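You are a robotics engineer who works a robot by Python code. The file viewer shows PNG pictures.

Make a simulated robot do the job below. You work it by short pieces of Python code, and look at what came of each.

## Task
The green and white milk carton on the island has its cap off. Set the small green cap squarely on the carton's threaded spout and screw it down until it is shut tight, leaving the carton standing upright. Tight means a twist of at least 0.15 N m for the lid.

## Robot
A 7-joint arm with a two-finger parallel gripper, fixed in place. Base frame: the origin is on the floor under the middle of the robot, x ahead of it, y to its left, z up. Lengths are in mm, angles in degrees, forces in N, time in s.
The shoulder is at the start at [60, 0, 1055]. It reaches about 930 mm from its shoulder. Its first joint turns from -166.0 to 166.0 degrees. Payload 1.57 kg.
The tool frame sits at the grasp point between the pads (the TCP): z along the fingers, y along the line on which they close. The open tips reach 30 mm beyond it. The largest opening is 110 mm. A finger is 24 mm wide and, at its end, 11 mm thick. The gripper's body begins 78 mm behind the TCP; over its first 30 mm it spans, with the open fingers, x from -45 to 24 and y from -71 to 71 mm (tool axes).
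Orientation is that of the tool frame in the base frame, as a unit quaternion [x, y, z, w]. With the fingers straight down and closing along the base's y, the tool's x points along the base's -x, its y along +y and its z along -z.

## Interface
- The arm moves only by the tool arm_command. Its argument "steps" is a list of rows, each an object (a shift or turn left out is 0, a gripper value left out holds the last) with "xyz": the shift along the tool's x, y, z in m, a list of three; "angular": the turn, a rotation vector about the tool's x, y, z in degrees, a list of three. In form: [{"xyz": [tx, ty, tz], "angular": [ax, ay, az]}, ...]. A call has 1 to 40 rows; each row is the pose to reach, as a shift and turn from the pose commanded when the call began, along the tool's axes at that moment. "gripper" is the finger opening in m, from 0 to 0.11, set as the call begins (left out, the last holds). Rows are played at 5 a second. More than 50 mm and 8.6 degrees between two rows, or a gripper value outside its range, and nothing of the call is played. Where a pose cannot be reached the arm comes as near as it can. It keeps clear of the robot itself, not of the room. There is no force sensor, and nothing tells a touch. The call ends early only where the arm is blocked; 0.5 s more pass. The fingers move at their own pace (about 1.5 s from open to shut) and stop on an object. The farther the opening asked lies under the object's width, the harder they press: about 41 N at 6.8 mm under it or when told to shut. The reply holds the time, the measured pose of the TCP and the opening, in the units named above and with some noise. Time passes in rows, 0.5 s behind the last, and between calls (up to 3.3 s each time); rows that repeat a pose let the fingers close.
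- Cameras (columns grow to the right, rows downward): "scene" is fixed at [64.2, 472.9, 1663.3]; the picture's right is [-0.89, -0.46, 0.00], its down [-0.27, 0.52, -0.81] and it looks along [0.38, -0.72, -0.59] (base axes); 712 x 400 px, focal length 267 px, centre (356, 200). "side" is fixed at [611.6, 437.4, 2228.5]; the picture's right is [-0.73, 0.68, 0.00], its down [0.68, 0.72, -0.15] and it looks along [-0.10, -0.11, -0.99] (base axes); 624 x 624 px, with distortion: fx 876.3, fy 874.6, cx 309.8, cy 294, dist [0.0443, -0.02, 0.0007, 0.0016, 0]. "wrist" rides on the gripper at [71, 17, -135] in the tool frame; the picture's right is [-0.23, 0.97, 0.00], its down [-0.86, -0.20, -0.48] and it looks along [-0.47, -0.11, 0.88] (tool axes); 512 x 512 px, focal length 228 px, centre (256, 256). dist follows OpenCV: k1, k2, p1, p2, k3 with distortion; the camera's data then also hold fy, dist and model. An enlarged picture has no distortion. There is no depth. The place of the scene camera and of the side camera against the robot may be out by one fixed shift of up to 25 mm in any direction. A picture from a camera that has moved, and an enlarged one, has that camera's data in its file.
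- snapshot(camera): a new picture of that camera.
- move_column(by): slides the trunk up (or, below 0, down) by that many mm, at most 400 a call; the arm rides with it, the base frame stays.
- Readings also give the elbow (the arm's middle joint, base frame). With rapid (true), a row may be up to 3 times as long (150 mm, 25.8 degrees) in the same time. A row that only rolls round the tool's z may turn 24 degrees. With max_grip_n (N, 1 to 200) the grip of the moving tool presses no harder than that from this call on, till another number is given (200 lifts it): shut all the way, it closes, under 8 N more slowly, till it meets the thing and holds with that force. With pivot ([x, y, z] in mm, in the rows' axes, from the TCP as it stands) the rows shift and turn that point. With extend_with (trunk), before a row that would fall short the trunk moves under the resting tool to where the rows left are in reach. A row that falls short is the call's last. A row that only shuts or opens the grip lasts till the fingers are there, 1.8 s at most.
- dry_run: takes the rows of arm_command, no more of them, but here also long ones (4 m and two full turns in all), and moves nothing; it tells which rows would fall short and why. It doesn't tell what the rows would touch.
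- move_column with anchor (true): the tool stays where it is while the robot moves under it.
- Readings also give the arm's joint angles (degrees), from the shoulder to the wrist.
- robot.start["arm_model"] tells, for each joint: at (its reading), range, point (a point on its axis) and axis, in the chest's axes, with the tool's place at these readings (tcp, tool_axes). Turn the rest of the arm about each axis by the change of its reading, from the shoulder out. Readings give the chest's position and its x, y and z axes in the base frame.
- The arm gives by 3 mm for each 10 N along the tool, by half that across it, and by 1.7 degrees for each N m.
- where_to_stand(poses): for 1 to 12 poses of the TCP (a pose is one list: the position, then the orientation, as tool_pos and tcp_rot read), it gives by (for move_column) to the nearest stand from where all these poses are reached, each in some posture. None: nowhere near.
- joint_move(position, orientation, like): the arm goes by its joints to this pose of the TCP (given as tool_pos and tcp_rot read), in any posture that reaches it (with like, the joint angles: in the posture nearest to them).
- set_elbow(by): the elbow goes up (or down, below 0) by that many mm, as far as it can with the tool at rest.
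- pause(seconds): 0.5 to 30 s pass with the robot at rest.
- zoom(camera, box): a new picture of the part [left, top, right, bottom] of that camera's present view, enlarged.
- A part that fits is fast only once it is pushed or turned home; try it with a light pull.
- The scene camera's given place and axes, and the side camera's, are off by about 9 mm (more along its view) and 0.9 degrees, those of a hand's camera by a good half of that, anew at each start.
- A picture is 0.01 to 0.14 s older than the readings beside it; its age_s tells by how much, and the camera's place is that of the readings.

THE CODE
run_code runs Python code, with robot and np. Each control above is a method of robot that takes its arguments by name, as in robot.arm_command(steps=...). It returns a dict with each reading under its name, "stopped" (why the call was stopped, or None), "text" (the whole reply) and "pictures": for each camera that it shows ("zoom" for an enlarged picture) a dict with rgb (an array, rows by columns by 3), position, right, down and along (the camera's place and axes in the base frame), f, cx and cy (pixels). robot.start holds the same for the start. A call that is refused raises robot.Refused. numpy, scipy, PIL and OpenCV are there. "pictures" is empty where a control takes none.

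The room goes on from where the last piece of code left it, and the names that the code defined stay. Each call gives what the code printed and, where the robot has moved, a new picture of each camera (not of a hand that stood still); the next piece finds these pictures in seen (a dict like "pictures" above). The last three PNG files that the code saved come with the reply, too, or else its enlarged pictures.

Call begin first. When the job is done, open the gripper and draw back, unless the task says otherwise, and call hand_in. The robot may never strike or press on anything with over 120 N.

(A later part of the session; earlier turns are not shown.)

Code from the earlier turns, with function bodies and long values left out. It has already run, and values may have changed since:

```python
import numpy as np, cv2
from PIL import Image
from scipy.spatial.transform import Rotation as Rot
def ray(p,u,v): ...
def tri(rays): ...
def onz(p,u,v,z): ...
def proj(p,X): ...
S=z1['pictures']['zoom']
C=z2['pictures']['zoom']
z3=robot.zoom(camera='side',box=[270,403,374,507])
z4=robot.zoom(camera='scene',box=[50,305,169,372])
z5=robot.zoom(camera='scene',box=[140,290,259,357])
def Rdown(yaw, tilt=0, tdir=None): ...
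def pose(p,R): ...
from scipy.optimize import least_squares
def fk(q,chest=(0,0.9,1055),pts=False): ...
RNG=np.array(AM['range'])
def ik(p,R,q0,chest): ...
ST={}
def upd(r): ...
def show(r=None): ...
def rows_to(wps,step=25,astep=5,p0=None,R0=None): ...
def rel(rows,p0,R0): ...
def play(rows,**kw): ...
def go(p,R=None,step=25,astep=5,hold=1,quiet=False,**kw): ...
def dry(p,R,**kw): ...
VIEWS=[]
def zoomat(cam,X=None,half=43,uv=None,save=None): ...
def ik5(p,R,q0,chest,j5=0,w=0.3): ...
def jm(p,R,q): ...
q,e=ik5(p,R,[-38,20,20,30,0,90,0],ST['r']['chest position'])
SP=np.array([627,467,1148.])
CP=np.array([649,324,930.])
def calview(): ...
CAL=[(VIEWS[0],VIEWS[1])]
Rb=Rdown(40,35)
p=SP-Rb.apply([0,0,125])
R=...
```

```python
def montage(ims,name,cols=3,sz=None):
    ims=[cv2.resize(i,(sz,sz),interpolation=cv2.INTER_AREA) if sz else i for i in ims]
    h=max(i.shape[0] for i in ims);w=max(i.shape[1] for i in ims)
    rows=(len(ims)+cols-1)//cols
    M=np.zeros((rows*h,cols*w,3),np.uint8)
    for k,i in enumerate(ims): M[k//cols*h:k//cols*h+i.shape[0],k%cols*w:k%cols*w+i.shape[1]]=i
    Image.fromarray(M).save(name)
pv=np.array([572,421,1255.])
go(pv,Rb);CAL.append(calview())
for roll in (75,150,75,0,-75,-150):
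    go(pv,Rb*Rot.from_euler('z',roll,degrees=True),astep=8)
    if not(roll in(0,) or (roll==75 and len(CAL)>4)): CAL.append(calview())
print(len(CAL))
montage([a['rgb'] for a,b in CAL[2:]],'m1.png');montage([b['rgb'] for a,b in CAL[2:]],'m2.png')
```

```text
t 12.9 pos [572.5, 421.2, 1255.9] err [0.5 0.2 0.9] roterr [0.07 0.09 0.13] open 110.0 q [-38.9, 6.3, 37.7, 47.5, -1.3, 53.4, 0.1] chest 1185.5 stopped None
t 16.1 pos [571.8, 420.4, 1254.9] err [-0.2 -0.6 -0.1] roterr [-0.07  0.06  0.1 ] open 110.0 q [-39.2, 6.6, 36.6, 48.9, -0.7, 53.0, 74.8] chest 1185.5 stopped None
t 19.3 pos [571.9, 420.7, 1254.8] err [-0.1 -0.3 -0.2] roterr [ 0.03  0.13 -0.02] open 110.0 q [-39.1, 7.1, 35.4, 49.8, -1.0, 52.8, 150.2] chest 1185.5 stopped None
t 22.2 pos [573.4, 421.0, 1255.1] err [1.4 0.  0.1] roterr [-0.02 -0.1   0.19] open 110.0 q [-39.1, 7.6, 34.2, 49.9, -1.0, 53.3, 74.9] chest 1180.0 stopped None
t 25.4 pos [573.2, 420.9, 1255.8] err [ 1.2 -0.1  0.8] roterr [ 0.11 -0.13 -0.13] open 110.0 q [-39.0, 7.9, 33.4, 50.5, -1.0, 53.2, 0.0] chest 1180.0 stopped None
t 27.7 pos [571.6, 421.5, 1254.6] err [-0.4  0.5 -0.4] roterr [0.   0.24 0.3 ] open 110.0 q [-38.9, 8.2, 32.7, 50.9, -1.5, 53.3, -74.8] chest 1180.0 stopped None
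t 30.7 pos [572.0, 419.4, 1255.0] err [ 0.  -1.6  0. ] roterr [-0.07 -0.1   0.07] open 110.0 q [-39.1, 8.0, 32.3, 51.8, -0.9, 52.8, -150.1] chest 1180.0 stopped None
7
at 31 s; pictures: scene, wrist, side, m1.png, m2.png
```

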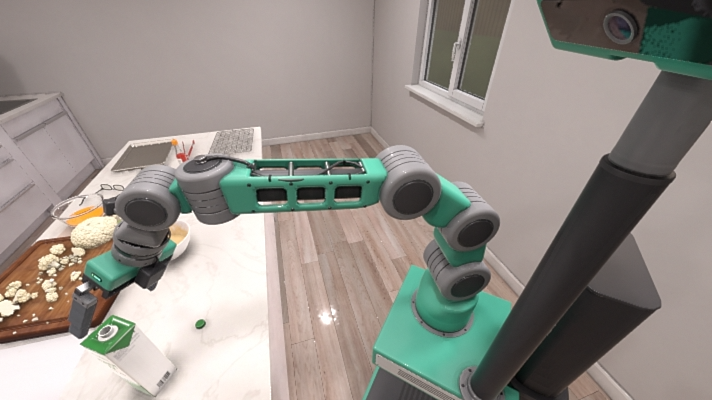

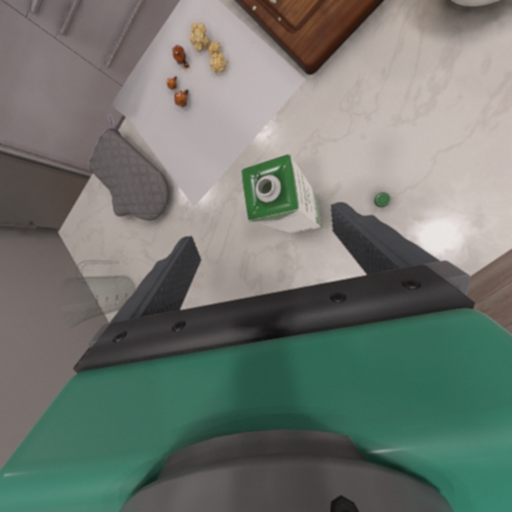

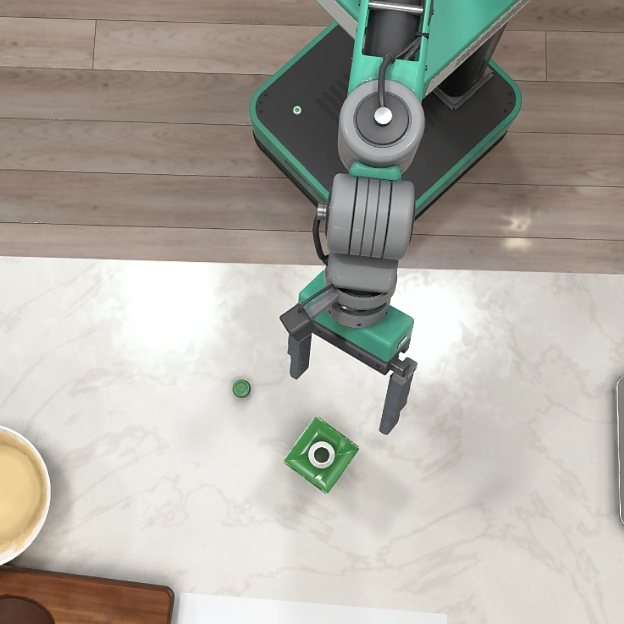

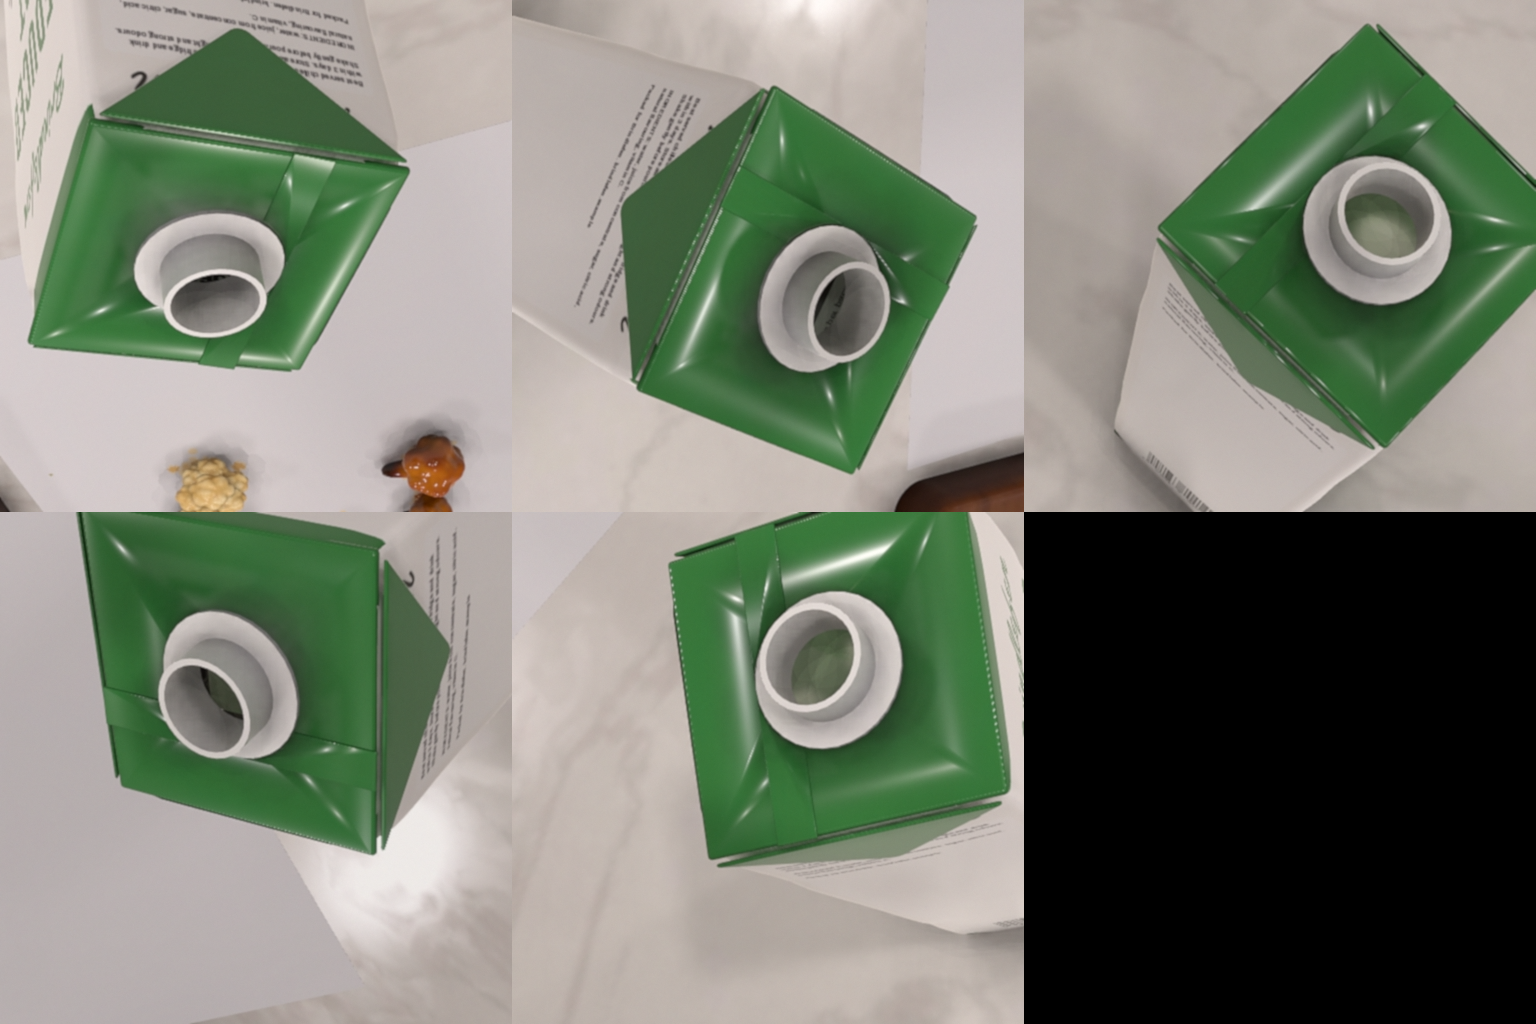

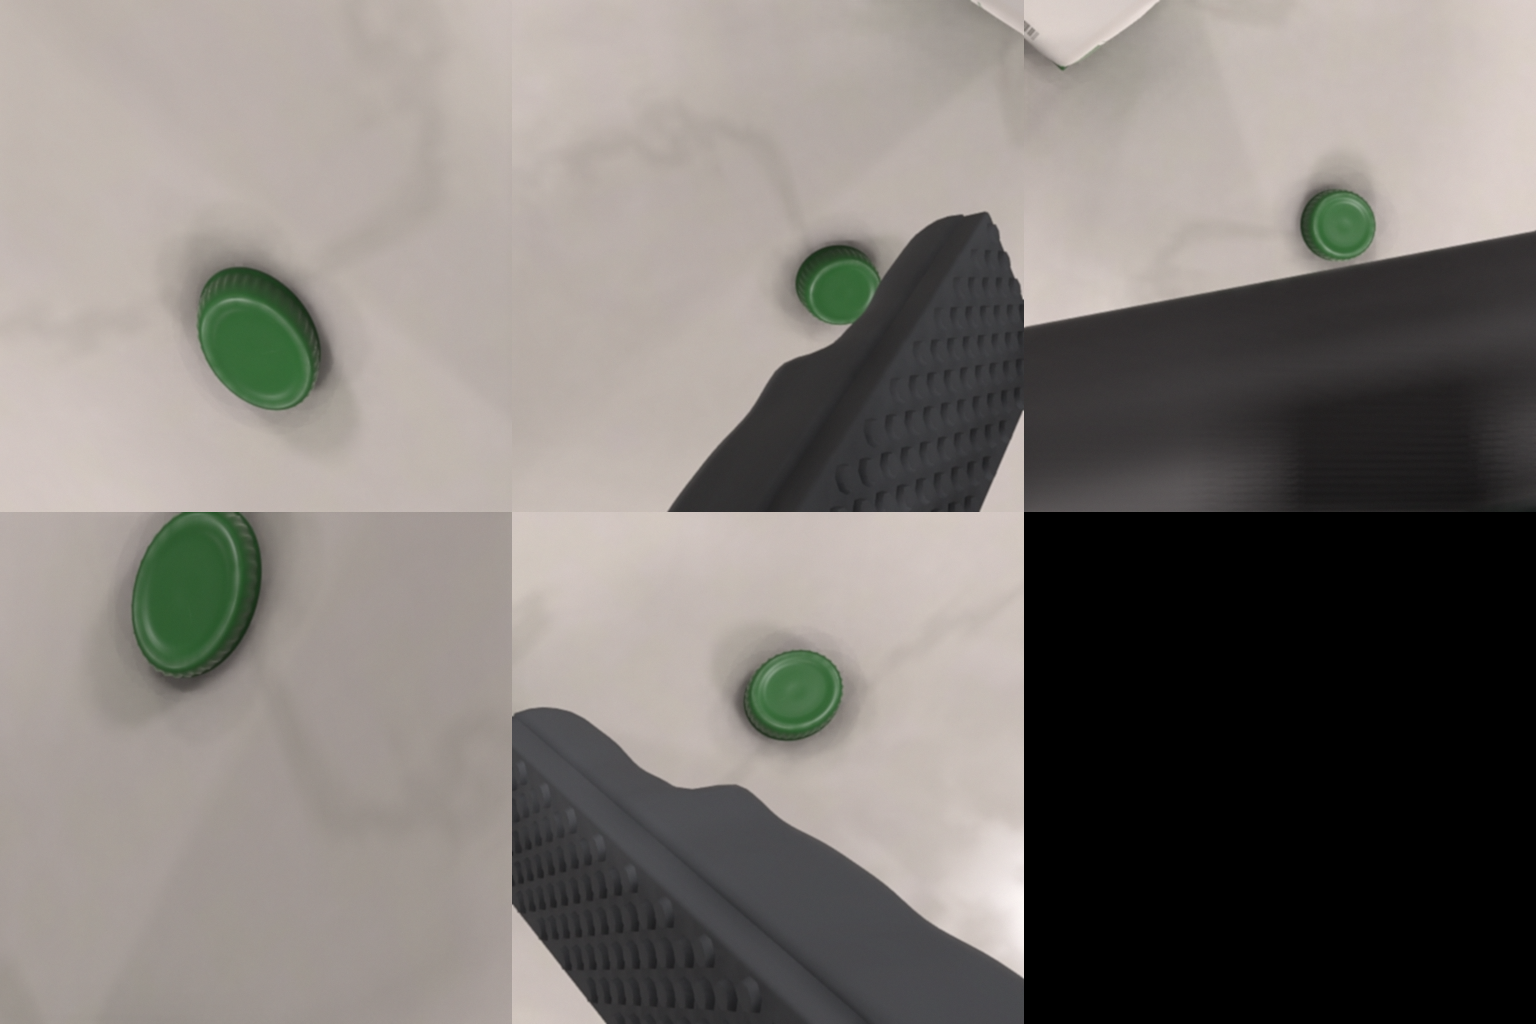

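```python
OBS=[]
def ob(z,**k):
    for n,uv in k.items(): OBS.append((z,n,np.array(uv,float)))
ob(CAL[0][0],sp=(265,323),c1=(170,172),c4=(437,214),c2=(96,352),c3=(331,383));ob(CAL[0][1],cap=(253,267))
ob(CAL[1][0],c1=(143,147));ob(CAL[1][1],cap=(239,298))
ob(CAL[2][0],sp=(215,303),c1=(92,122),c4=(409,170),c2=(29,343),c3=(299,370));ob(CAL[2][1],cap=(257,352))
ob(CAL[3][0],sp=(337,311),c4=(260,87),c1=(126,389),c2=(343,473),c3=(464,218));ob(CAL[3][1],cap=(330,293))
ob(CAL[4][0],sp=(365,212),c4=(135,230),c3=(345,24),c1=(359,447));ob(CAL[4][1],cap=(318,225))
ob(CAL[5][0],sp=(204,196),c1=(378,37),c4=(376,342),c3=(122,274));ob(CAL[5][1],cap=(191,79))
ob(CAL[6][0],sp=(298,145),c4=(198,346),c1=(497,280),c3=(157,53));ob(CAL[6][1],cap=(283,179))
def camR(z):
    M=np.stack([z['right'],z['down'],z['along']],1);return Rot.from_matrix(M)
for a,b in CAL:
    Rt=Rot.from_quat(a['tq']);print(Rt.inv().apply(a['position']-a['tp']),np.degrees((Rt.inv()*camR(a)).as_rotvec()))
def corr(z,m):
    R=camR(z);z2=dict(z);z2['position']=z['position']+R.apply(m[:3]);M=(R*Rot.from_rotvec(np.radians(m[3:6]))).as_matrix()
    z2['right'],z2['down'],z2['along']=M[:,0],M[:,1],M[:,2]
    if len(m)>6: z2['f']=z['f']*(1+m[6]/100)
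    return z2
names=['sp','cap','c1','c2','c3','c4']
X0=np.array([SP,CP,[600,429,1138],[665,441,1135],[652,504,1136],[588,492,1136]],float)
def fit(nm):
    def f(x):
        m=x[:nm];X=x[nm:].reshape(-1,3)
        return np.r_[np.concatenate([proj(corr(z,m),X[names.index(n)])[0]-uv for z,n,uv in OBS]),m[:3]/3,m[3:6]/0.4]
    r=least_squares(f,np.r_[np.zeros(nm),X0.ravel()])
    print('m',r.x[:nm],'rms',np.sqrt(np.mean(r.fun**2)));print(r.x[nm:].reshape(-1,3))
    cov=np.linalg.inv(r.jac.T@r.jac)*np.mean(r.fun**2);print('sd',np.sqrt(np.diag(cov))[:nm+6])
    return r
r6=fit(6);r7=fit(7)
print(np.round(r6.fun[:-6].reshape(-1,2),1).tolist())
```

```text
[  69.182   17.18  -134.591] [-20.277 -25.726 100.763]
[  72.207   18.106 -135.146] [-20.562 -25.761 100.776]
[  71.512   15.93  -133.972] [-20.37  -25.702 100.655]
[  70.719   18.502 -134.264] [-20.383 -25.75  100.718]
[  71.723   16.854 -134.442] [-20.268 -25.725 100.783]
[  70.804   16.653 -136.189] [-20.266 -25.681 100.88 ]
[  71.763   14.318 -134.079] [-20.607 -25.592 100.83 ]
m [ -5.657 -10.583   0.565  -0.037  -0.208   0.652] rms 2.5293920179908187
[[ 668.153  479.107 1111.544]
 [ 688.106  319.027  874.792]
 [ 638.39   436.498 1098.486]
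 [ 713.779  450.367 1096.427]
 [ 696.036  520.245 1101.217]
 [ 625.056  507.756 1099.727]]
sd [ 0.583  4.93   1.089  0.21   0.166  0.291  8.112  5.748 13.694  7.723
  1.239 24.182]
m [-5.579 -9.314  3.236  0.118 -0.222  0.649 -0.939] rms 2.51219411542186
[[ 667.571  478.681 1112.532]
 [ 688.74   318.233  872.496]
 [ 637.773  436.134 1099.774]
 [ 713.531  450.153 1096.954]
 [ 695.771  520.031 1101.713]
 [ 624.601  507.265 1100.734]]
sd [ 0.571  5.016  2.821  0.253  0.165  0.29   0.908  8.093  5.735 13.661
  7.727  1.478 24.257]
[[1.3, -1.3], [0.3, -4.0], [1.9, -1.0], [-2.9, 0.4], [3.8, 0.1], [1.3, -2.2], [-3.7, 2.8], [-0.1, 2.5], [4.5, 3.4], [3.7, 2.0], [4.3, 3.8], [0.8, 3.2], [3.3, 3.0], [0.4, 1.0], [-4.1, -1.8], [-3.5, -1.4], [-5.2, -2.4], [-3.1, -3.1], [-3.7, -1.6], [-2.1, -1.9], [1.7, -0.2], [1.4, -1.4], [0.7, 0.2], [2.6, -0.5], [0.2, -0.8], [-3.4, -1.2], [-4.2, 1.2], [-4.1, -2.8], [-3.1, -1.9], [-3.1, -1.7], [3.1, 0.5], [4.4, 2.1], [1.9, 1.7], [3.3, -0.5], [1.3, 3.4]]
at 31 s; pictures: none, as the robot has not moved
```

```python
RM0=Rot.from_rotvec(np.radians([-20.35,-25.72,100.77]));PM0=np.array([71,17,-135.])
def viatool(z):
    Rt=Rot.from_quat(z['tq']);z2=dict(z);z2['position']=z['tp']+Rt.apply(PM0);M=(Rt*RM0).as_matrix()
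    z2['right'],z2['down'],z2['along']=M[:,0],M[:,1],M[:,2];return z2
O0=list(OBS)
OBS=[(viatool(z),n,uv) for z,n,uv in O0]
r6=fit(6)
OBS=list(O0)
for a,b in CAL:
    Rt=Rot.from_quat(a['tq']);print(a['position']-a['tp']-Rt.apply(PM0),np.degrees((camR(a)*(Rt*RM0).inv()).as_rotvec()), a['tp']-a['pc'])
n0=len(CAL)
go(pv,Rb,astep=8)
go((640,330,1240),Rdown(60,35,40));CAL.append(calview())
go((560,330,1060),Rdown(45,45,40));CAL.append(calview())
montage([c['rgb'] for ab in CAL[n0:] for c in ab],'m1.png',cols=2)
```

```text
m [-6.697  2.736 -2.974  0.557  0.217 -0.118] rms 1.4702554470468998
[[ 650.696  466.314 1140.429]
 [ 676.357  318.243  913.642]
 [ 623.936  426.841 1129.36 ]
 [ 690.162  440.114 1128.655]
 [ 676.551  504.828 1129.653]
 [ 611.064  491.969 1129.213]]
sd [ 0.299  2.605  0.58   0.12   0.1    0.185  4.311  3.065  7.271  4.126
  0.665 12.918]
[1.297 1.329 0.241] [-0.061  0.008 -0.016] [ 0.3 -0.3  2.2]
[-1.641  0.063 -0.065] [ 0.175 -0.071  0.017] [0.9 0.  3.4]
[ 0.818 -0.707 -1.138] [-0.052 -0.052  0.091] [0.5 0.2 0.8]
[1.202 1.165 0.273] [-0.048 -0.036  0.012] [-0.2 -0.5  0.2]
[ 0.279  0.871 -0.141] [0.065 0.023 0.02 ] [-0.1 -0.3 -0.1]
[-0.337 -0.165  1.197] [-0.021  0.02  -0.127] [-0.3  0.3 -0.5]
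[0.412 2.879 0.403] [-0.225  0.08  -0.092] [ 0.2 -1.4 -0.3]
t 35.5 pos [573.1, 421.7, 1256.1] err [1.1 0.7 1.1] roterr [ 0.02 -0.01 -0.39] open 110.0 q [-39.2, 9.3, 30.0, 52.5, -0.5, 53.3, 0.0] chest 1176.1 stopped None
t 37.0 pos [639.8, 330.3, 1240.0] err [-0.2  0.3  0. ] roterr [ 0.12  0.1  -0.21] open 110.0 q [-24.9, 11.4, 30.0, 51.9, -13.9, 51.9, -21.2] chest 1176.1 stopped None
t 39.7 pos [560.1, 329.6, 1060.2] err [ 0.1 -0.4  0.2] roterr [0.18 0.05 0.15] open 110.0 q [-29.5, -9.5, 51.7, 83.5, -7.5, 9.5, -11.2] chest 1172.1 stopped None
at 40 s; pictures: scene, wrist, side, m1.png
```

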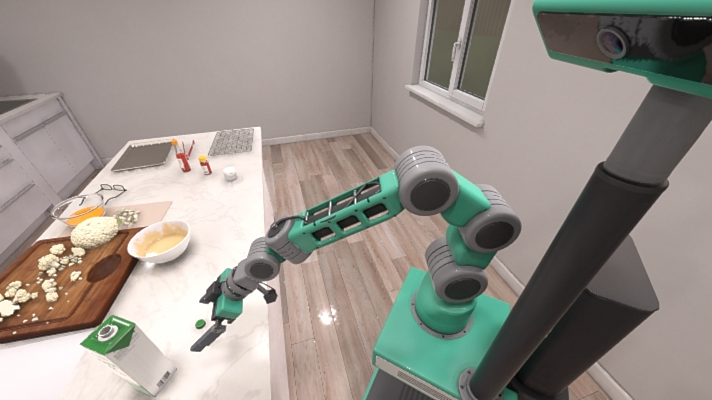

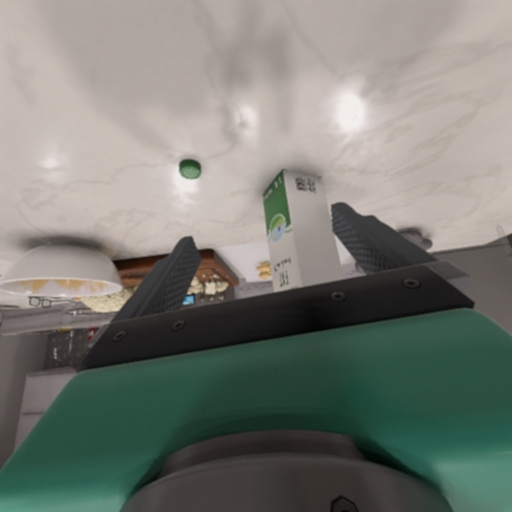

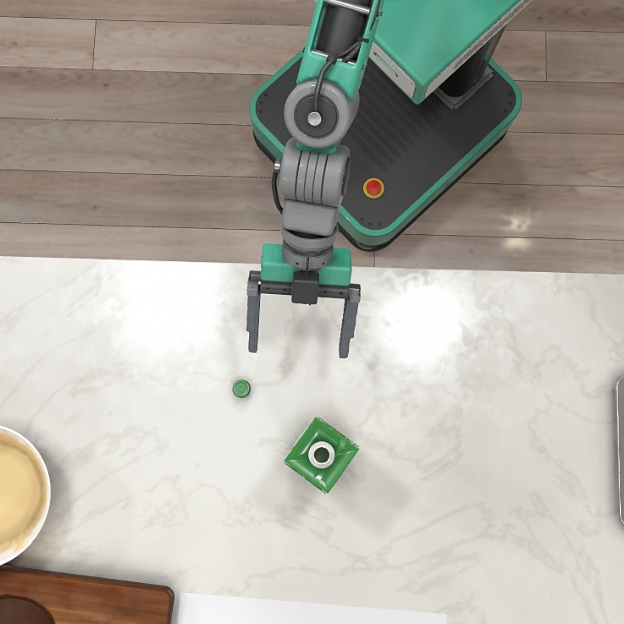

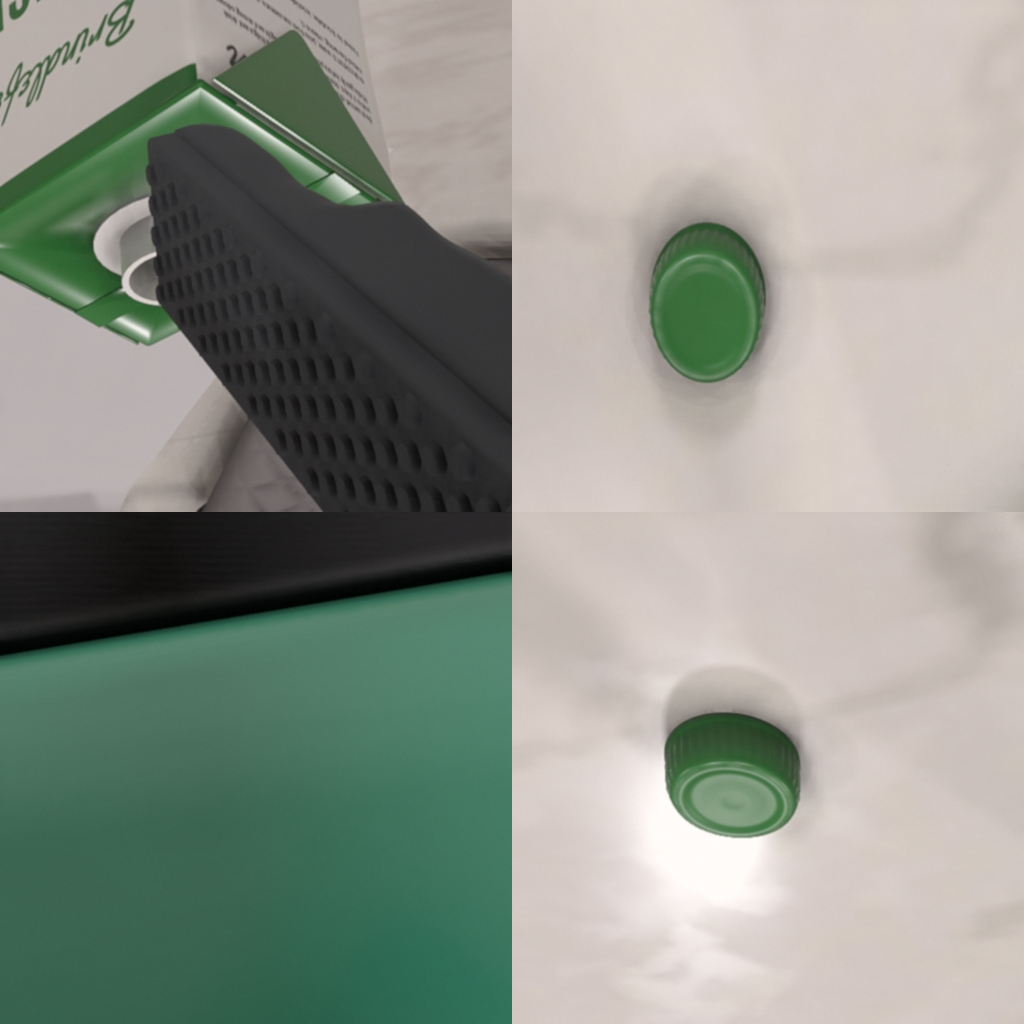

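```python
OBS=list(O0)
ob(CAL[7][0],c1=(198,81),c3=(148,345));ob(CAL[7][1],cap=(194,317))
ob(CAL[8][1],cap=(221,290))
O0=list(OBS)
print('camera data');r6c=fit(6)
OBS=[(viatool(z),n,uv) for z,n,uv in O0]
print('tool data');r6=fit(6);print(np.round(r6.fun[:-6].reshape(-1,2),1).tolist())
r7=fit(7)
zf,_=zoomat('wrist',uv=(293,195))
zs,_=zoomat('side',uv=(300,325),half=70)
```

```text
camera data
m [-5.725  2.208 -1.203  0.347  0.131 -0.165] rms 2.6514632177847
[[ 649.373  465.834 1143.295]
 [ 673.672  320.119  923.129]
 [ 623.015  427.096 1132.261]
 [ 691.115  440.721 1129.548]
 [ 674.13   503.184 1133.716]
 [ 610.486  490.978 1132.3  ]]
sd [0.502 1.05  0.849 0.114 0.091 0.105 0.957 0.733 1.618 0.696 0.487 1.113]
tool data
m [-6.698  3.912 -2.792  0.511  0.227 -0.057] rms 1.58817773156451
[[ 647.888  464.269 1145.099]
 [ 672.5    319.211  922.985]
 [ 621.752  425.574 1133.903]
 [ 686.913  438.598 1133.285]
 [ 673.13   501.967 1134.676]
 [ 609.016  489.488 1134.106]]
sd [0.299 0.622 0.506 0.068 0.054 0.063 0.573 0.44  0.968 0.415 0.292 0.666]
[[1.3, -0.4], [0.4, -2.1], [1.3, -0.4], [-0.1, 1.4], [3.0, 0.7], [0.3, -1.0], [2.2, -1.2], [2.1, 1.0], [0.2, -0.3], [-1.8, -1.8], [-0.4, -0.8], [-0.5, -0.3], [-0.3, -0.4], [0.3, -0.5], [1.3, 0.2], [2.4, 0.5], [1.4, 0.4], [-0.7, -0.8], [0.6, -0.1], [0.7, -1.7], [0.7, -0.5], [0.3, -1.8], [-1.0, -0.1], [2.7, -0.8], [-2.1, -1.2], [-1.6, -2.0], [-1.9, -1.0], [-1.7, -2.0], [-2.1, -2.3], [-1.5, -2.1], [0.2, 2.7], [1.6, 4.3], [-1.4, 2.8], [1.4, 2.1], [-1.1, 4.9], [0.1, 1.8], [-1.0, 0.7], [-0.4, 1.7], [-3.8, 1.0]]
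m [-6.685  3.81  -4.951  0.516  0.222 -0.057  0.83 ] rms 1.5498766502853725
[[ 648.109  464.427 1144.715]
 [ 672.768  319.489  922.586]
 [ 621.894  425.671 1133.518]
 [ 687.01   438.697 1133.029]
 [ 673.299  502.082 1134.384]
 [ 609.19   489.674 1133.714]]
sd [0.295 0.615 1.172 0.066 0.053 0.061 0.408 0.57  0.436 0.964 0.425 0.315
 0.679]
at 40 s; pictures: 089_zoom.png, 090_zoom.png
```

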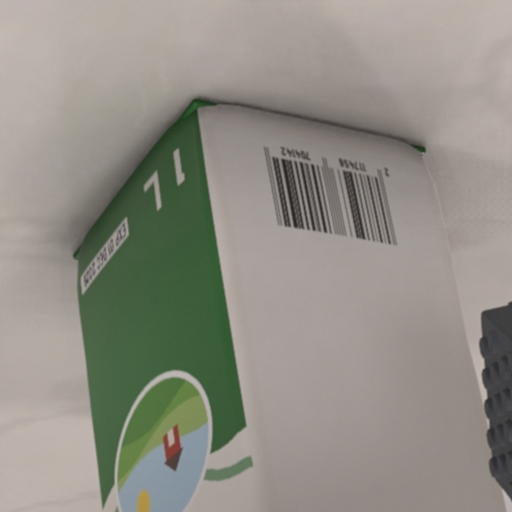

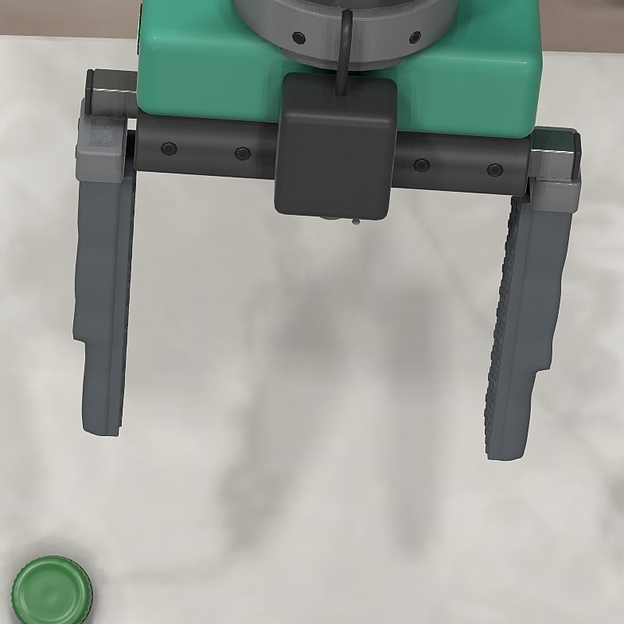

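```python
MM=r6.x[:6].copy();PT=dict(zip(names,r6.x[6:].reshape(-1,3)))
def W(z): return corr(viatool(z),MM)
w=W(zf)
for n,uv in (('c1',(194,101)),('c4',(425,149)),('c2',(75,255))):
    print(n,tri([ray(w,*uv),(PT[n],np.array([0,0,1.]))]))
print(tri([ray(w,194,101),ray(W(VIEWS[2]),155,37)]),tri([ray(w,425,149),ray(W(VIEWS[2]),337,84)]))
def circ(c,r,n=60,ax=None):
    t=np.linspace(0,2*np.pi,n);return np.array(c)+np.stack([r*np.cos(t),r*np.sin(t),0*t],1)
def overlay(z,curves,cam=None,scale=2):
    im=cv2.resize(z['rgb'],None,fx=scale,fy=scale,interpolation=cv2.INTER_CUBIC).copy();cam=cam or W(z)
    for k,c in enumerate(curves):
        uv=(proj(cam,c)+0.5)*scale-0.5
        cv2.polylines(im,[np.round(uv*16).astype(np.int32)],False,[(255,0,0),(0,0,255),(255,255,0),(255,0,255)][k%4],1,cv2.LINE_AA,4)
    return im
cp=PT['cap'];sp=PT['sp']
a=overlay(CAL[8][1],[circ(cp,12.5),circ(cp-[0,0,2],13.5),circ(cp-[0,0,11],13.5)],scale=3)[550:1100,400:950]
b=overlay(CAL[2][0],[circ(sp,10.8),circ(sp-[0,0,10],10.8),circ(sp-[0,0,10],16.3)],scale=3)[550:1100,350:900]
montage([a,b],'m1.png',cols=2)
ch=ST['r']['chest position']
for p in ((648,464,1080),(523,366,1080),(550,445,1140)):
    for t in (50,60,70):
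        print(p,t,ik5(np.array(p,float),Rdown(11.2,t),ST['q'],ch,w=0.01))
# counter edge in the wrist view
wv=W(CAL[1][0]);
```

```text
c1 (array([621.343, 425.957, 913.715]), [0.56, 0.56])
c4 (array([608.829, 489.609, 913.372]), [0.22, 0.22])
c2 (array([686.033, 439.641, 911.74 ]), [1.37, 1.37])
(array([622.455, 427.161, 912.647]), [0.56, 0.56]) (array([610.132, 490.824, 912.395]), [0.66, 0.66])
(648, 464, 1080) 50 (array([-50.555,  30.751,  38.524,  41.273,  31.913,  23.206,  14.005]), np.float64(0.007555308017767165))
(648, 464, 1080) 60 (array([-52.5  ,  27.717,  43.384,  45.253,  35.384,   9.166,  17.254]), np.float64(0.006796626840459016))
(648, 464, 1080) 70 (array([-54.232,  28.099,  46.338,  47.237,  40.006,  -3.986,  21.04 ]), np.float64(0.007249477637466757))
(523, 366, 1080) 50 (array([-55.345, -14.324,  66.028,  69.846,  33.55 ,  15.084,  22.165]), np.float64(0.0047943786375833795))
(523, 366, 1080) 60 (array([-58.615, -15.219,  69.592,  72.649,  39.673,   2.662,  26.337]), np.float64(0.005831685686315882))
(523, 366, 1080) 70 (array([-61.567, -12.609,  72.094,  73.659,  47.158,  -9.221,  32.235]), np.float64(0.007382693672131512))
(550, 445, 1140) 50 (array([-58.487,   5.34 ,  50.796,  54.207,  38.388,  24.969,  16.355]), np.float64(0.006231312895693407))
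(550, 445, 1140) 60 (array([-61.07 ,   2.81 ,  55.13 ,  57.804,  42.612,  12.006,  19.837]), np.float64(0.006227887681398172))
(550, 445, 1140) 70 (array([-63.306,   3.208,  58.227,  59.875,  47.871,  -0.438,  24.201]), np.float64(0.006917663025572709))
at 40 s; pictures: m1.png
```

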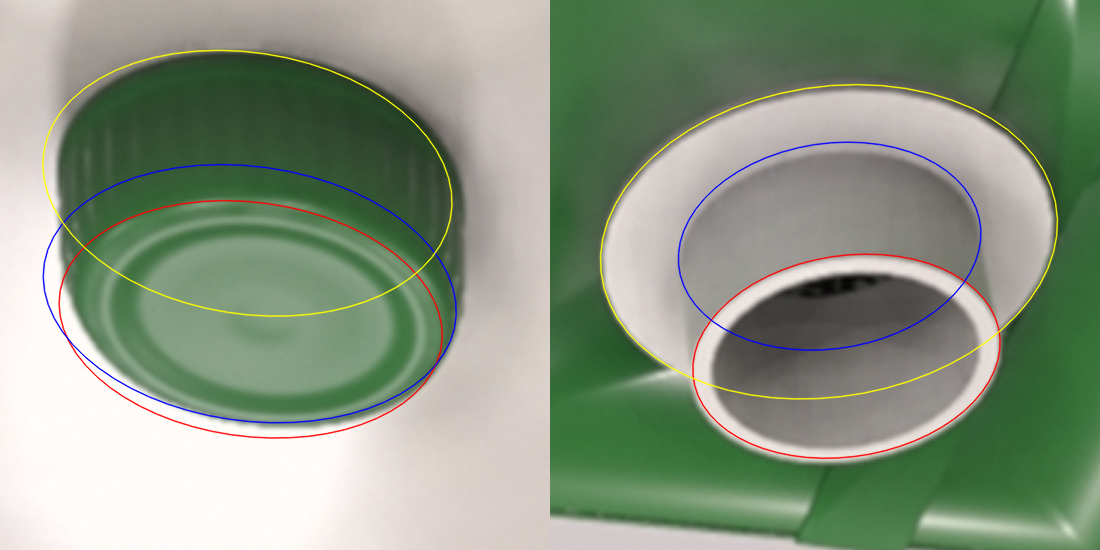

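```python
Rg=Rdown(11.2,55)
PG=np.array([647.8,464.0,1082.])
pre=PG-Rg.apply([0,0,130])
go((520,380,1130),Rdown(20,55))
go(pre,Rg)
go(PG-Rg.apply([0,0,85]),Rg,step=15)
zs,_=zoomat('side',uv=(330,420),half=100)
```

```text
t 42.1 pos [520.9, 380.4, 1129.4] err [ 0.9  0.4 -0.6] roterr [0.07 0.11 0.04] open 110.0 q [-53.5, -14.1, 50.6, 85.0, 26.9, 7.6, 16.9] chest 1172.1 stopped None
t 43.3 pos [543.3, 443.3, 1156.3] err [-0.  -0.  -0.3] roterr [ 0.12  0.08 -0.01] open 110.0 q [-60.2, 5.7, 43.0, 65.0, 40.4, 18.1, 18.8] chest 1172.1 stopped None
t 44.6 pos [580.6, 451.7, 1131.1] err [1.1 1.2 0.3] roterr [0.42 0.11 0.15] open 110.0 q [-56.8, 12.9, 41.9, 59.9, 37.3, 16.3, 18.5] chest 1171.9 stopped None
at 45 s; pictures: scene, wrist, side, 094_zoom.png
```

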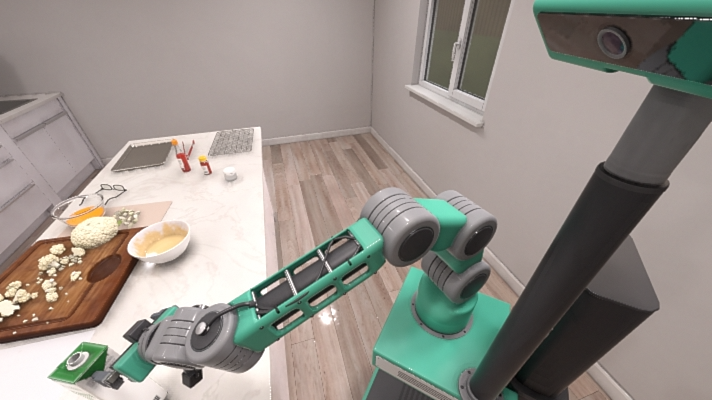

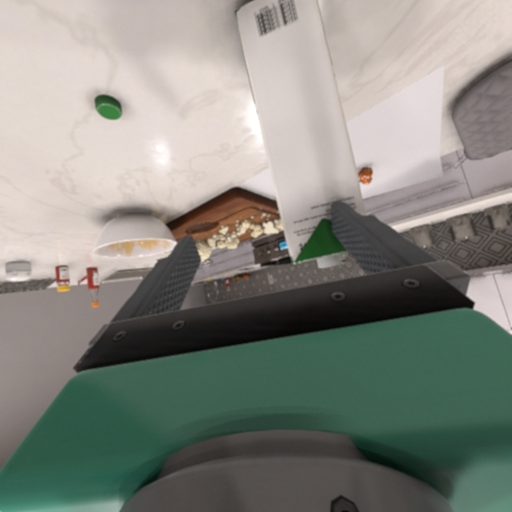

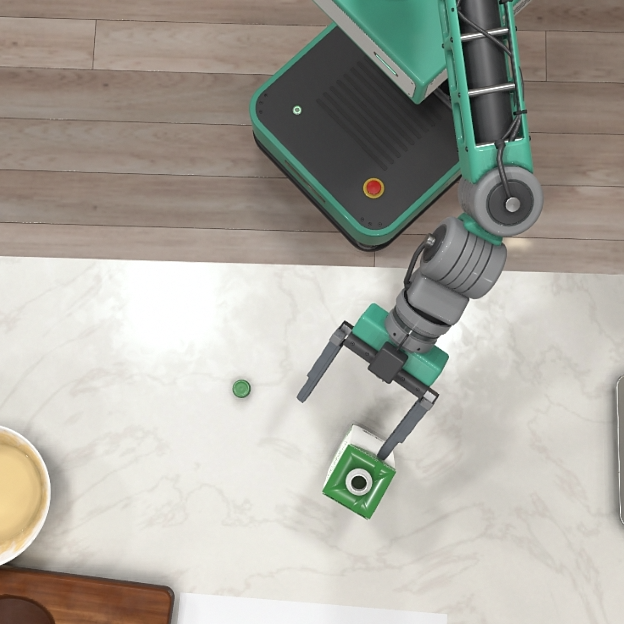

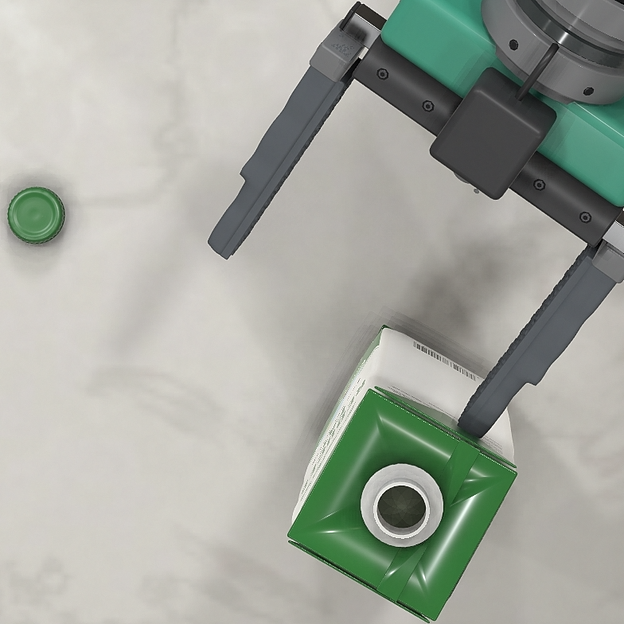

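```python
za,_=zoomat('scene',uv=(100,360),half=40)
zb,_=zoomat('wrist',uv=(320,220),half=60)
zc,_=zoomat('wrist',uv=(280,45),half=45)
w=W(zc)
print({k:v for k,v in zb.items() if k in('cx','cy','f')})
```

```text
{'f': 971.9, 'cx': -17.1, 'cy': 409.6}
at 45 s; pictures: 096_zoom.png, 097_zoom.png, 098_zoom.png
```

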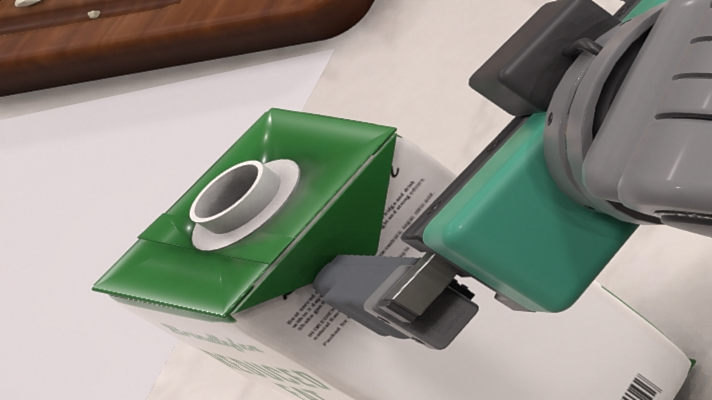

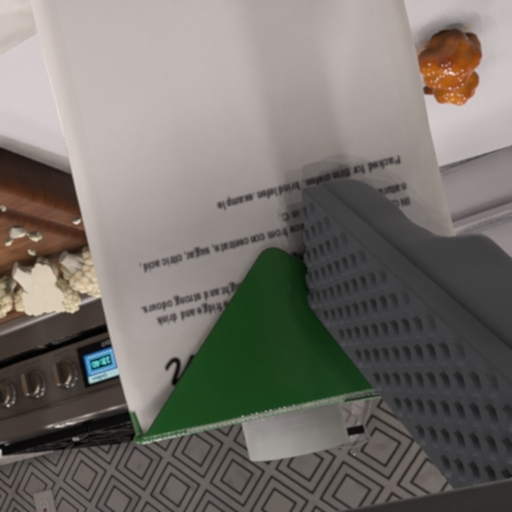

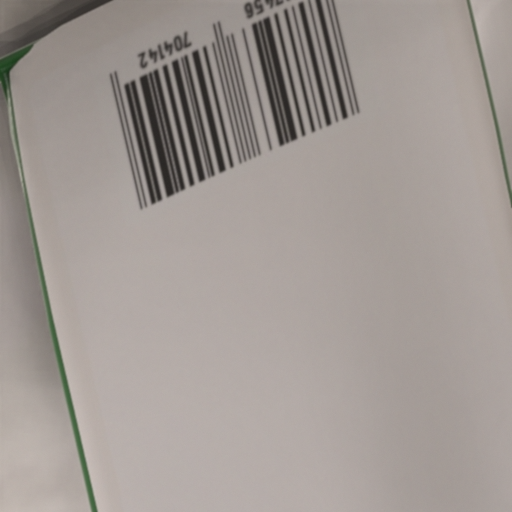

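```python
d=np.array([np.cos(np.radians(11.2)),np.sin(np.radians(11.2)),0])
p0=ST['pc'].copy()
go(p0-d*36+[0,0,-6],step=1.5,hold=4)
go(p0-d*70+[0,0,-6],step=5,hold=4)
zs,_=zoomat('side',uv=(350,440),half=100)
```

```text
t 50.5 pos [545.1, 444.2, 1124.2] err [ 0.9  0.7 -0.6] roterr [ 0.12  0.08 -0.01] open 110.0 q [-60.0, 7.2, 44.6, 65.8, 39.5, 15.1, 21.3] chest 1172.1 stopped None
t 52.8 pos [511.1, 437.5, 1123.9] err [ 0.3  0.6 -0.9] roterr [ 0.12  0.08 -0.01] open 110.0 q [-63.5, 1.9, 46.4, 71.1, 41.9, 14.7, 23.8] chest 1172.1 stopped None
at 53 s; pictures: scene, wrist, side, 101_zoom.png
```

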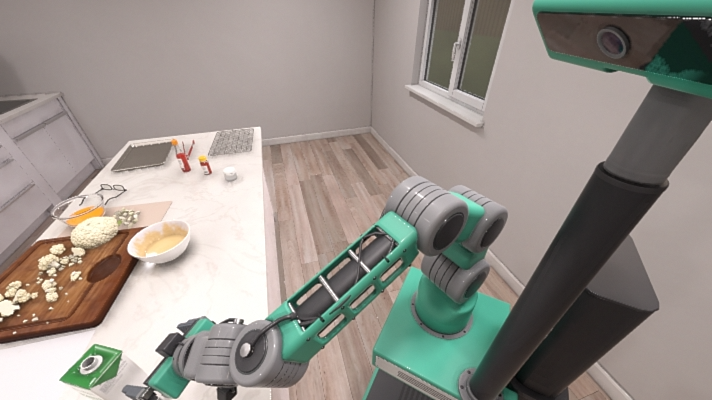

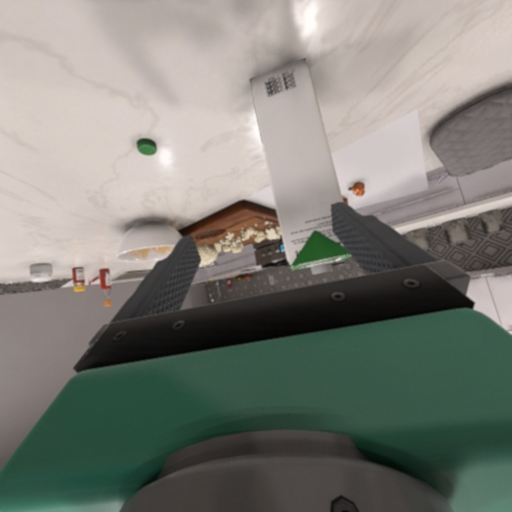

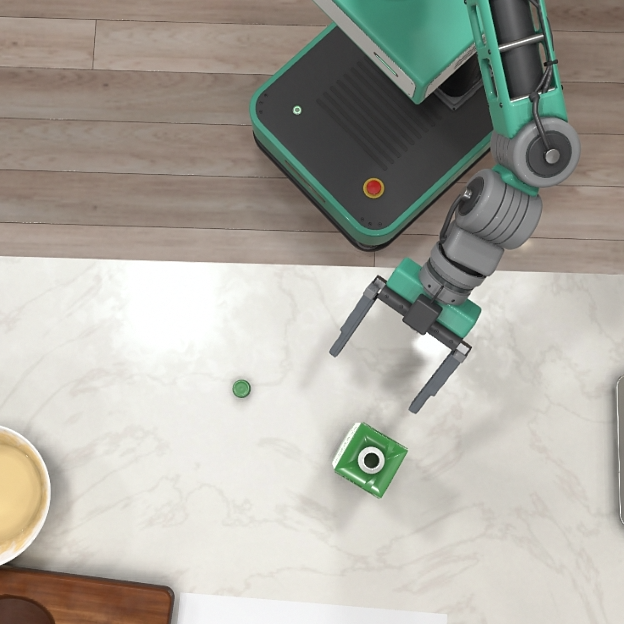

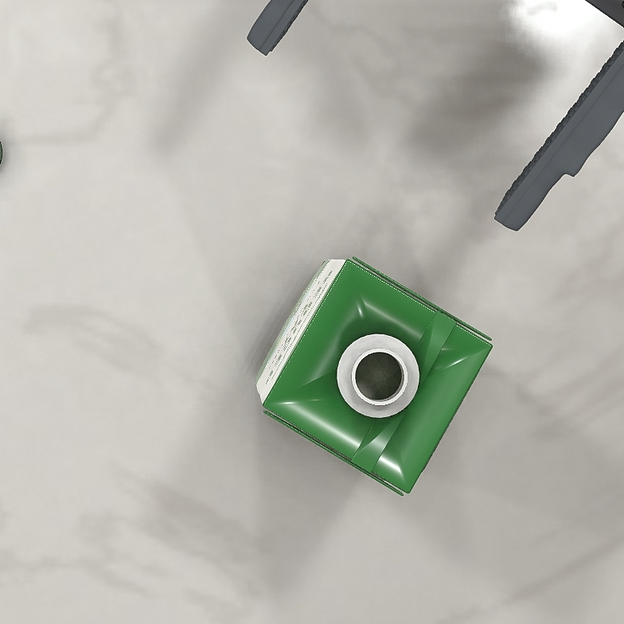

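```python
S4=z3['pictures']['zoom'];C4=z4['pictures']['zoom'];C5=z5['pictures']['zoom']
sobs=[(S,PT['cap'],(84,112)),(S4,PT['sp'],(310,316)),(S4,PT['c1'],(274,84)),(S4,PT['c2'],(84,348)),(S4,PT['c3'],(346,542)),(S4,PT['c4'],(535,274))]
cobs=[(C5,PT['cap'],(358,198)),(C4,PT['sp'],(330,154)),(C4,PT['c1'],(511,110)),(C4,PT['c2'],(372,59)),(C4,PT['c3'],(179,236)),(C4,PT['c4'],(328,297)),(C,[622,426.5,912.5],(485,277)),(C,[609.5,490,912.5],(398,387))]
def fitcam(obs):
    def f(m): return np.r_[np.concatenate([proj(corr(z,m),np.array(X,float))[0]-uv for z,X,uv in obs])/1.5,m[:3]/20,m[3:]/0.7]
    r=least_squares(f,np.zeros(6));print(r.x,np.round(r.fun[:-6]*1.5,1));return r.x
MS=fitcam(sobs);MC=fitcam(cobs)
def SD(z): return corr(z,MS)
def SC(z): return corr(z,MC)
w=SD(zs)
N={'sp':onz(w,379,377,1145.1),'c1':onz(w,347,260,1134),'c2':onz(w,263,406,1134),'c3':onz(w,408,494,1134),'c4':onz(w,493,344,1134)}
for k,v in N.items():print(k,v)
for a,b in(('c1','c2'),('c4','c3'),('c1','c4'),('c2','c3')):
    e=N[b]-N[a];print(np.degrees(np.arctan2(e[1],e[0])),np.linalg.norm(e))
zb,_=zoomat('wrist',uv=(320,250),half=43)
zc,_=zoomat('wrist',uv=(280,75),half=43)
a=overlay(zb,[np.array([N[k] for k in('c1','c2','c3','c4','c1')]),circ(N['sp'],10.8)],scale=1)
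b=overlay(zc,[np.array([N[k]*[1,1,0]+[0,0,912.5] for k in('c1','c2','c3','c4','c1')])],scale=1)
montage([a,b],'m1.png',cols=2)
```

```text
[-15.13   11.814   7.325   0.238  -0.464  -0.352] [ 0.1 -0.3  0.4 -0.8  1.3 -0.4 -1.2  3.2 -0.7 -2.2  0.1  0.4]
[ -3.246 -10.517  -4.599  -0.302  -0.378   0.109] [-1.7 -1.4  1.1  0.7  1.3 -0.7  0.9  1.4  0.4 -0.6 -2.9 -0.6  0.3 -1.
  1.   2.4]
sp [ 608.033  509.13  1145.1  ]
c1 [ 586.115  468.566 1134.   ]
c2 [ 648.586  487.408 1134.   ]
c3 [ 630.077  549.919 1134.   ]
c4 [ 566.437  530.804 1134.   ]
16.783956573460333 65.25087567321808
16.717918542513754 66.44898849866699
107.5461145198886 65.27527320646627
106.4941165102865 65.1937444650863
at 53 s; pictures: m1.png
```

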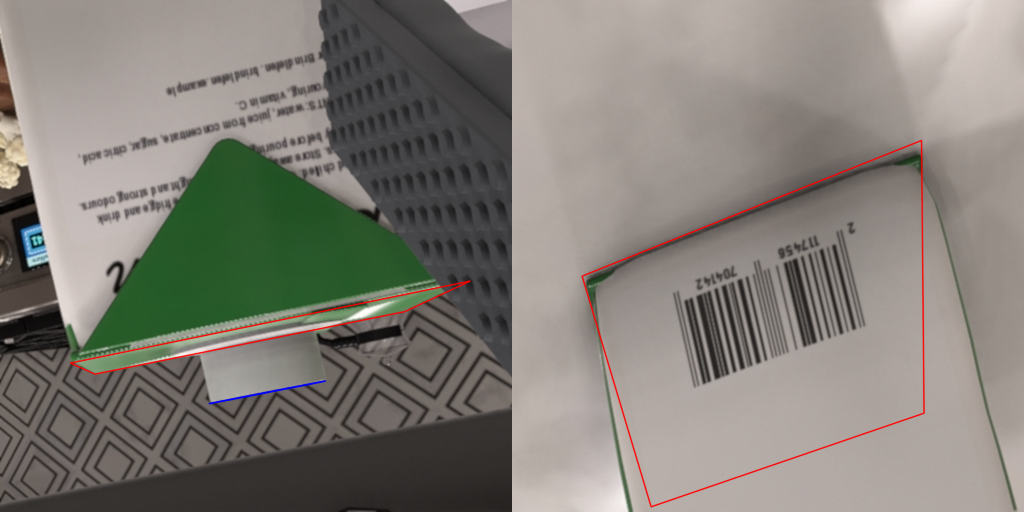

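```python
Rg=Rdown(16.9,55)
PG=np.array([608,509.1,1082.])
go(ST['pc']+[-15,0,25],step=15)
go(PG-Rg.apply([0,0,125]),Rg,step=15)
zs,_=zoomat('side',uv=(380,430),half=100)
def sq(c,yaw,z,h=32.8):
    return np.array([[c[0],c[1],z]])+Rot.from_euler('z',yaw,degrees=True).apply(np.array([[-h,-h,0],[h,-h,0],[h,h,0],[-h,h,0],[-h,-h,0]]))
Image.fromarray(overlay(zs,[sq(PG,16.9,1134)],cam=SD(zs),scale=1)).save('m1.png')
```

```text
t 53.6 pos [496.3, 436.0, 1150.0] err [ 0.5 -0.9  0.2] roterr [0.22 0.09 0.05] open 110.0 q [-65.4, -0.8, 45.3, 72.3, 43.9, 17.2, 22.7] chest 1172.1 stopped None
t 54.8 pos [509.4, 480.3, 1153.0] err [-0.6  1.  -0.7] roterr [-0.03  0.1  -0.18] open 110.0 q [-64.0, 5.5, 42.6, 66.2, 39.0, 17.3, 18.5] chest 1172.1 stopped None
at 55 s; pictures: scene, wrist, side, m1.png
```

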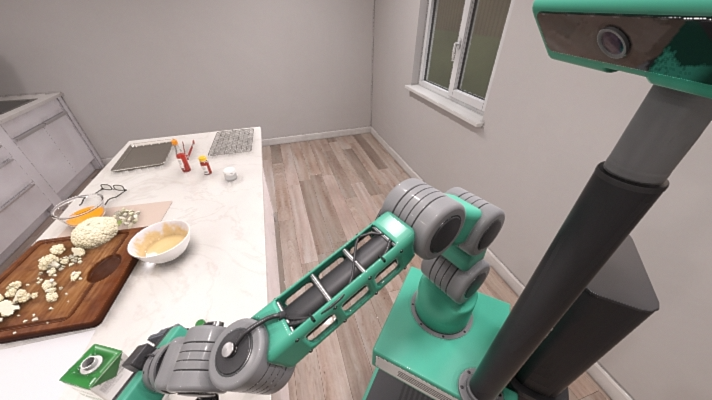

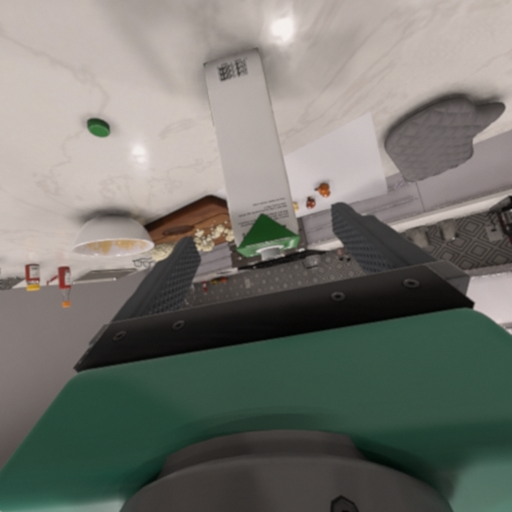

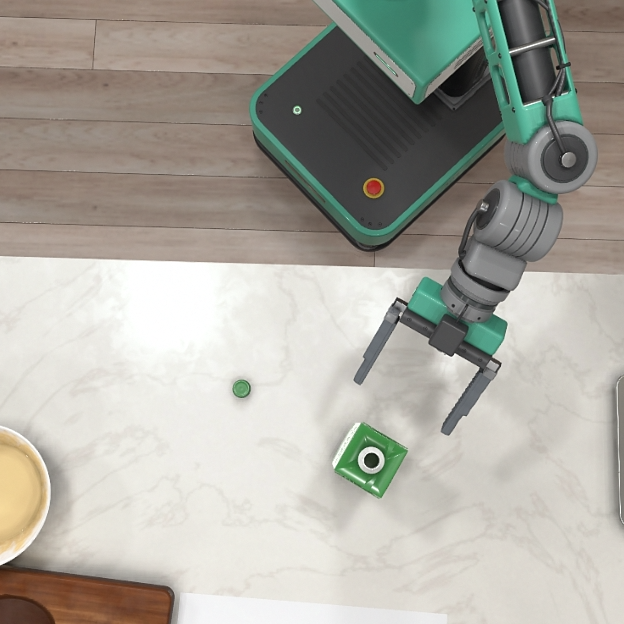

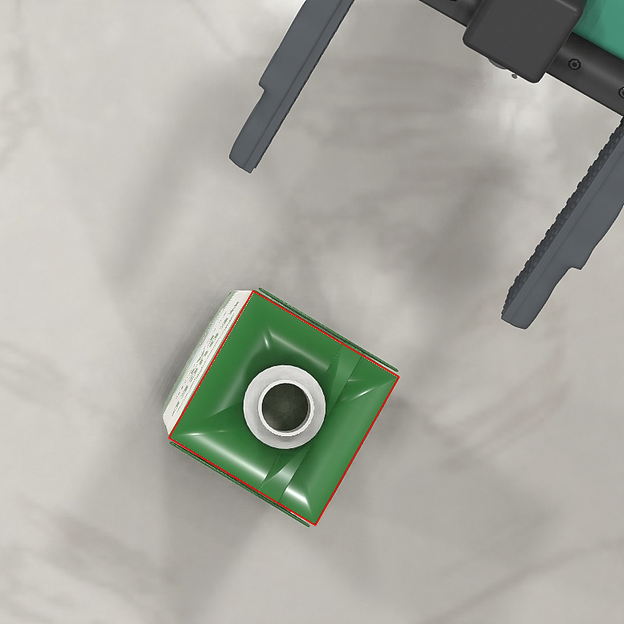

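```python
def greenblob(z,X,rad=60,cam=None):
    im=z['rgb'].astype(int);g=(im[...,1]-np.maximum(im[...,0],im[...,2])>25)&(im[...,2]<im[...,0]+22)
    return g
def spout_side(guess,zt=1145.1,half=52):
    p=robot.snapshot(camera='side')['pictures']['side']
    z,_=zoomat('side',uv=proj(SD(p),np.array([guess[0],guess[1],zt]))[0],half=half)
    return z
ref=spout_side(PG)
def moved(z):
    a=z['rgb'][232:392,232:392].astype(float).mean(2);b=ref['rgb'][232:392,232:392].astype(float).mean(2)
    return np.corrcoef(a.ravel(),b.ravel())[0,1]
for dd in (95,65,35):
    go(PG-Rg.apply([0,0,dd]),Rg,step=10)
    z=spout_side(PG);c=moved(z);print(dd,c)
    if c<0.9:break
```

```text
t 56.0 pos [533.6, 486.0, 1135.8] err [ 0.1 -0.5 -0.7] roterr [-0.03  0.1  -0.18] open 110.0 q [-61.7, 10.4, 41.9, 62.6, 37.0, 16.2, 18.1] chest 1172.1 stopped None
95 0.9998780962842613
t 57.1 pos [558.0, 492.9, 1119.5] err [ 0.9 -0.7  0.2] roterr [-0.03  0.1  -0.18] open 110.0 q [-59.6, 15.8, 40.7, 58.6, 35.2, 15.5, 17.5] chest 1172.1 stopped None
65 0.999798106162309
t 58.2 pos [579.8, 501.8, 1101.9] err [-0.8  1.  -0.2] roterr [-0.05  0.2  -0.18] open 110.0 q [-57.8, 21.7, 39.2, 54.3, 33.7, 15.1, 16.9] chest 1172.1 stopped None
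35 0.9997426407898241
at 58 s; pictures: scene, wrist, side, 113_zoom.png, 116_zoom.png, 119_zoom.png
```

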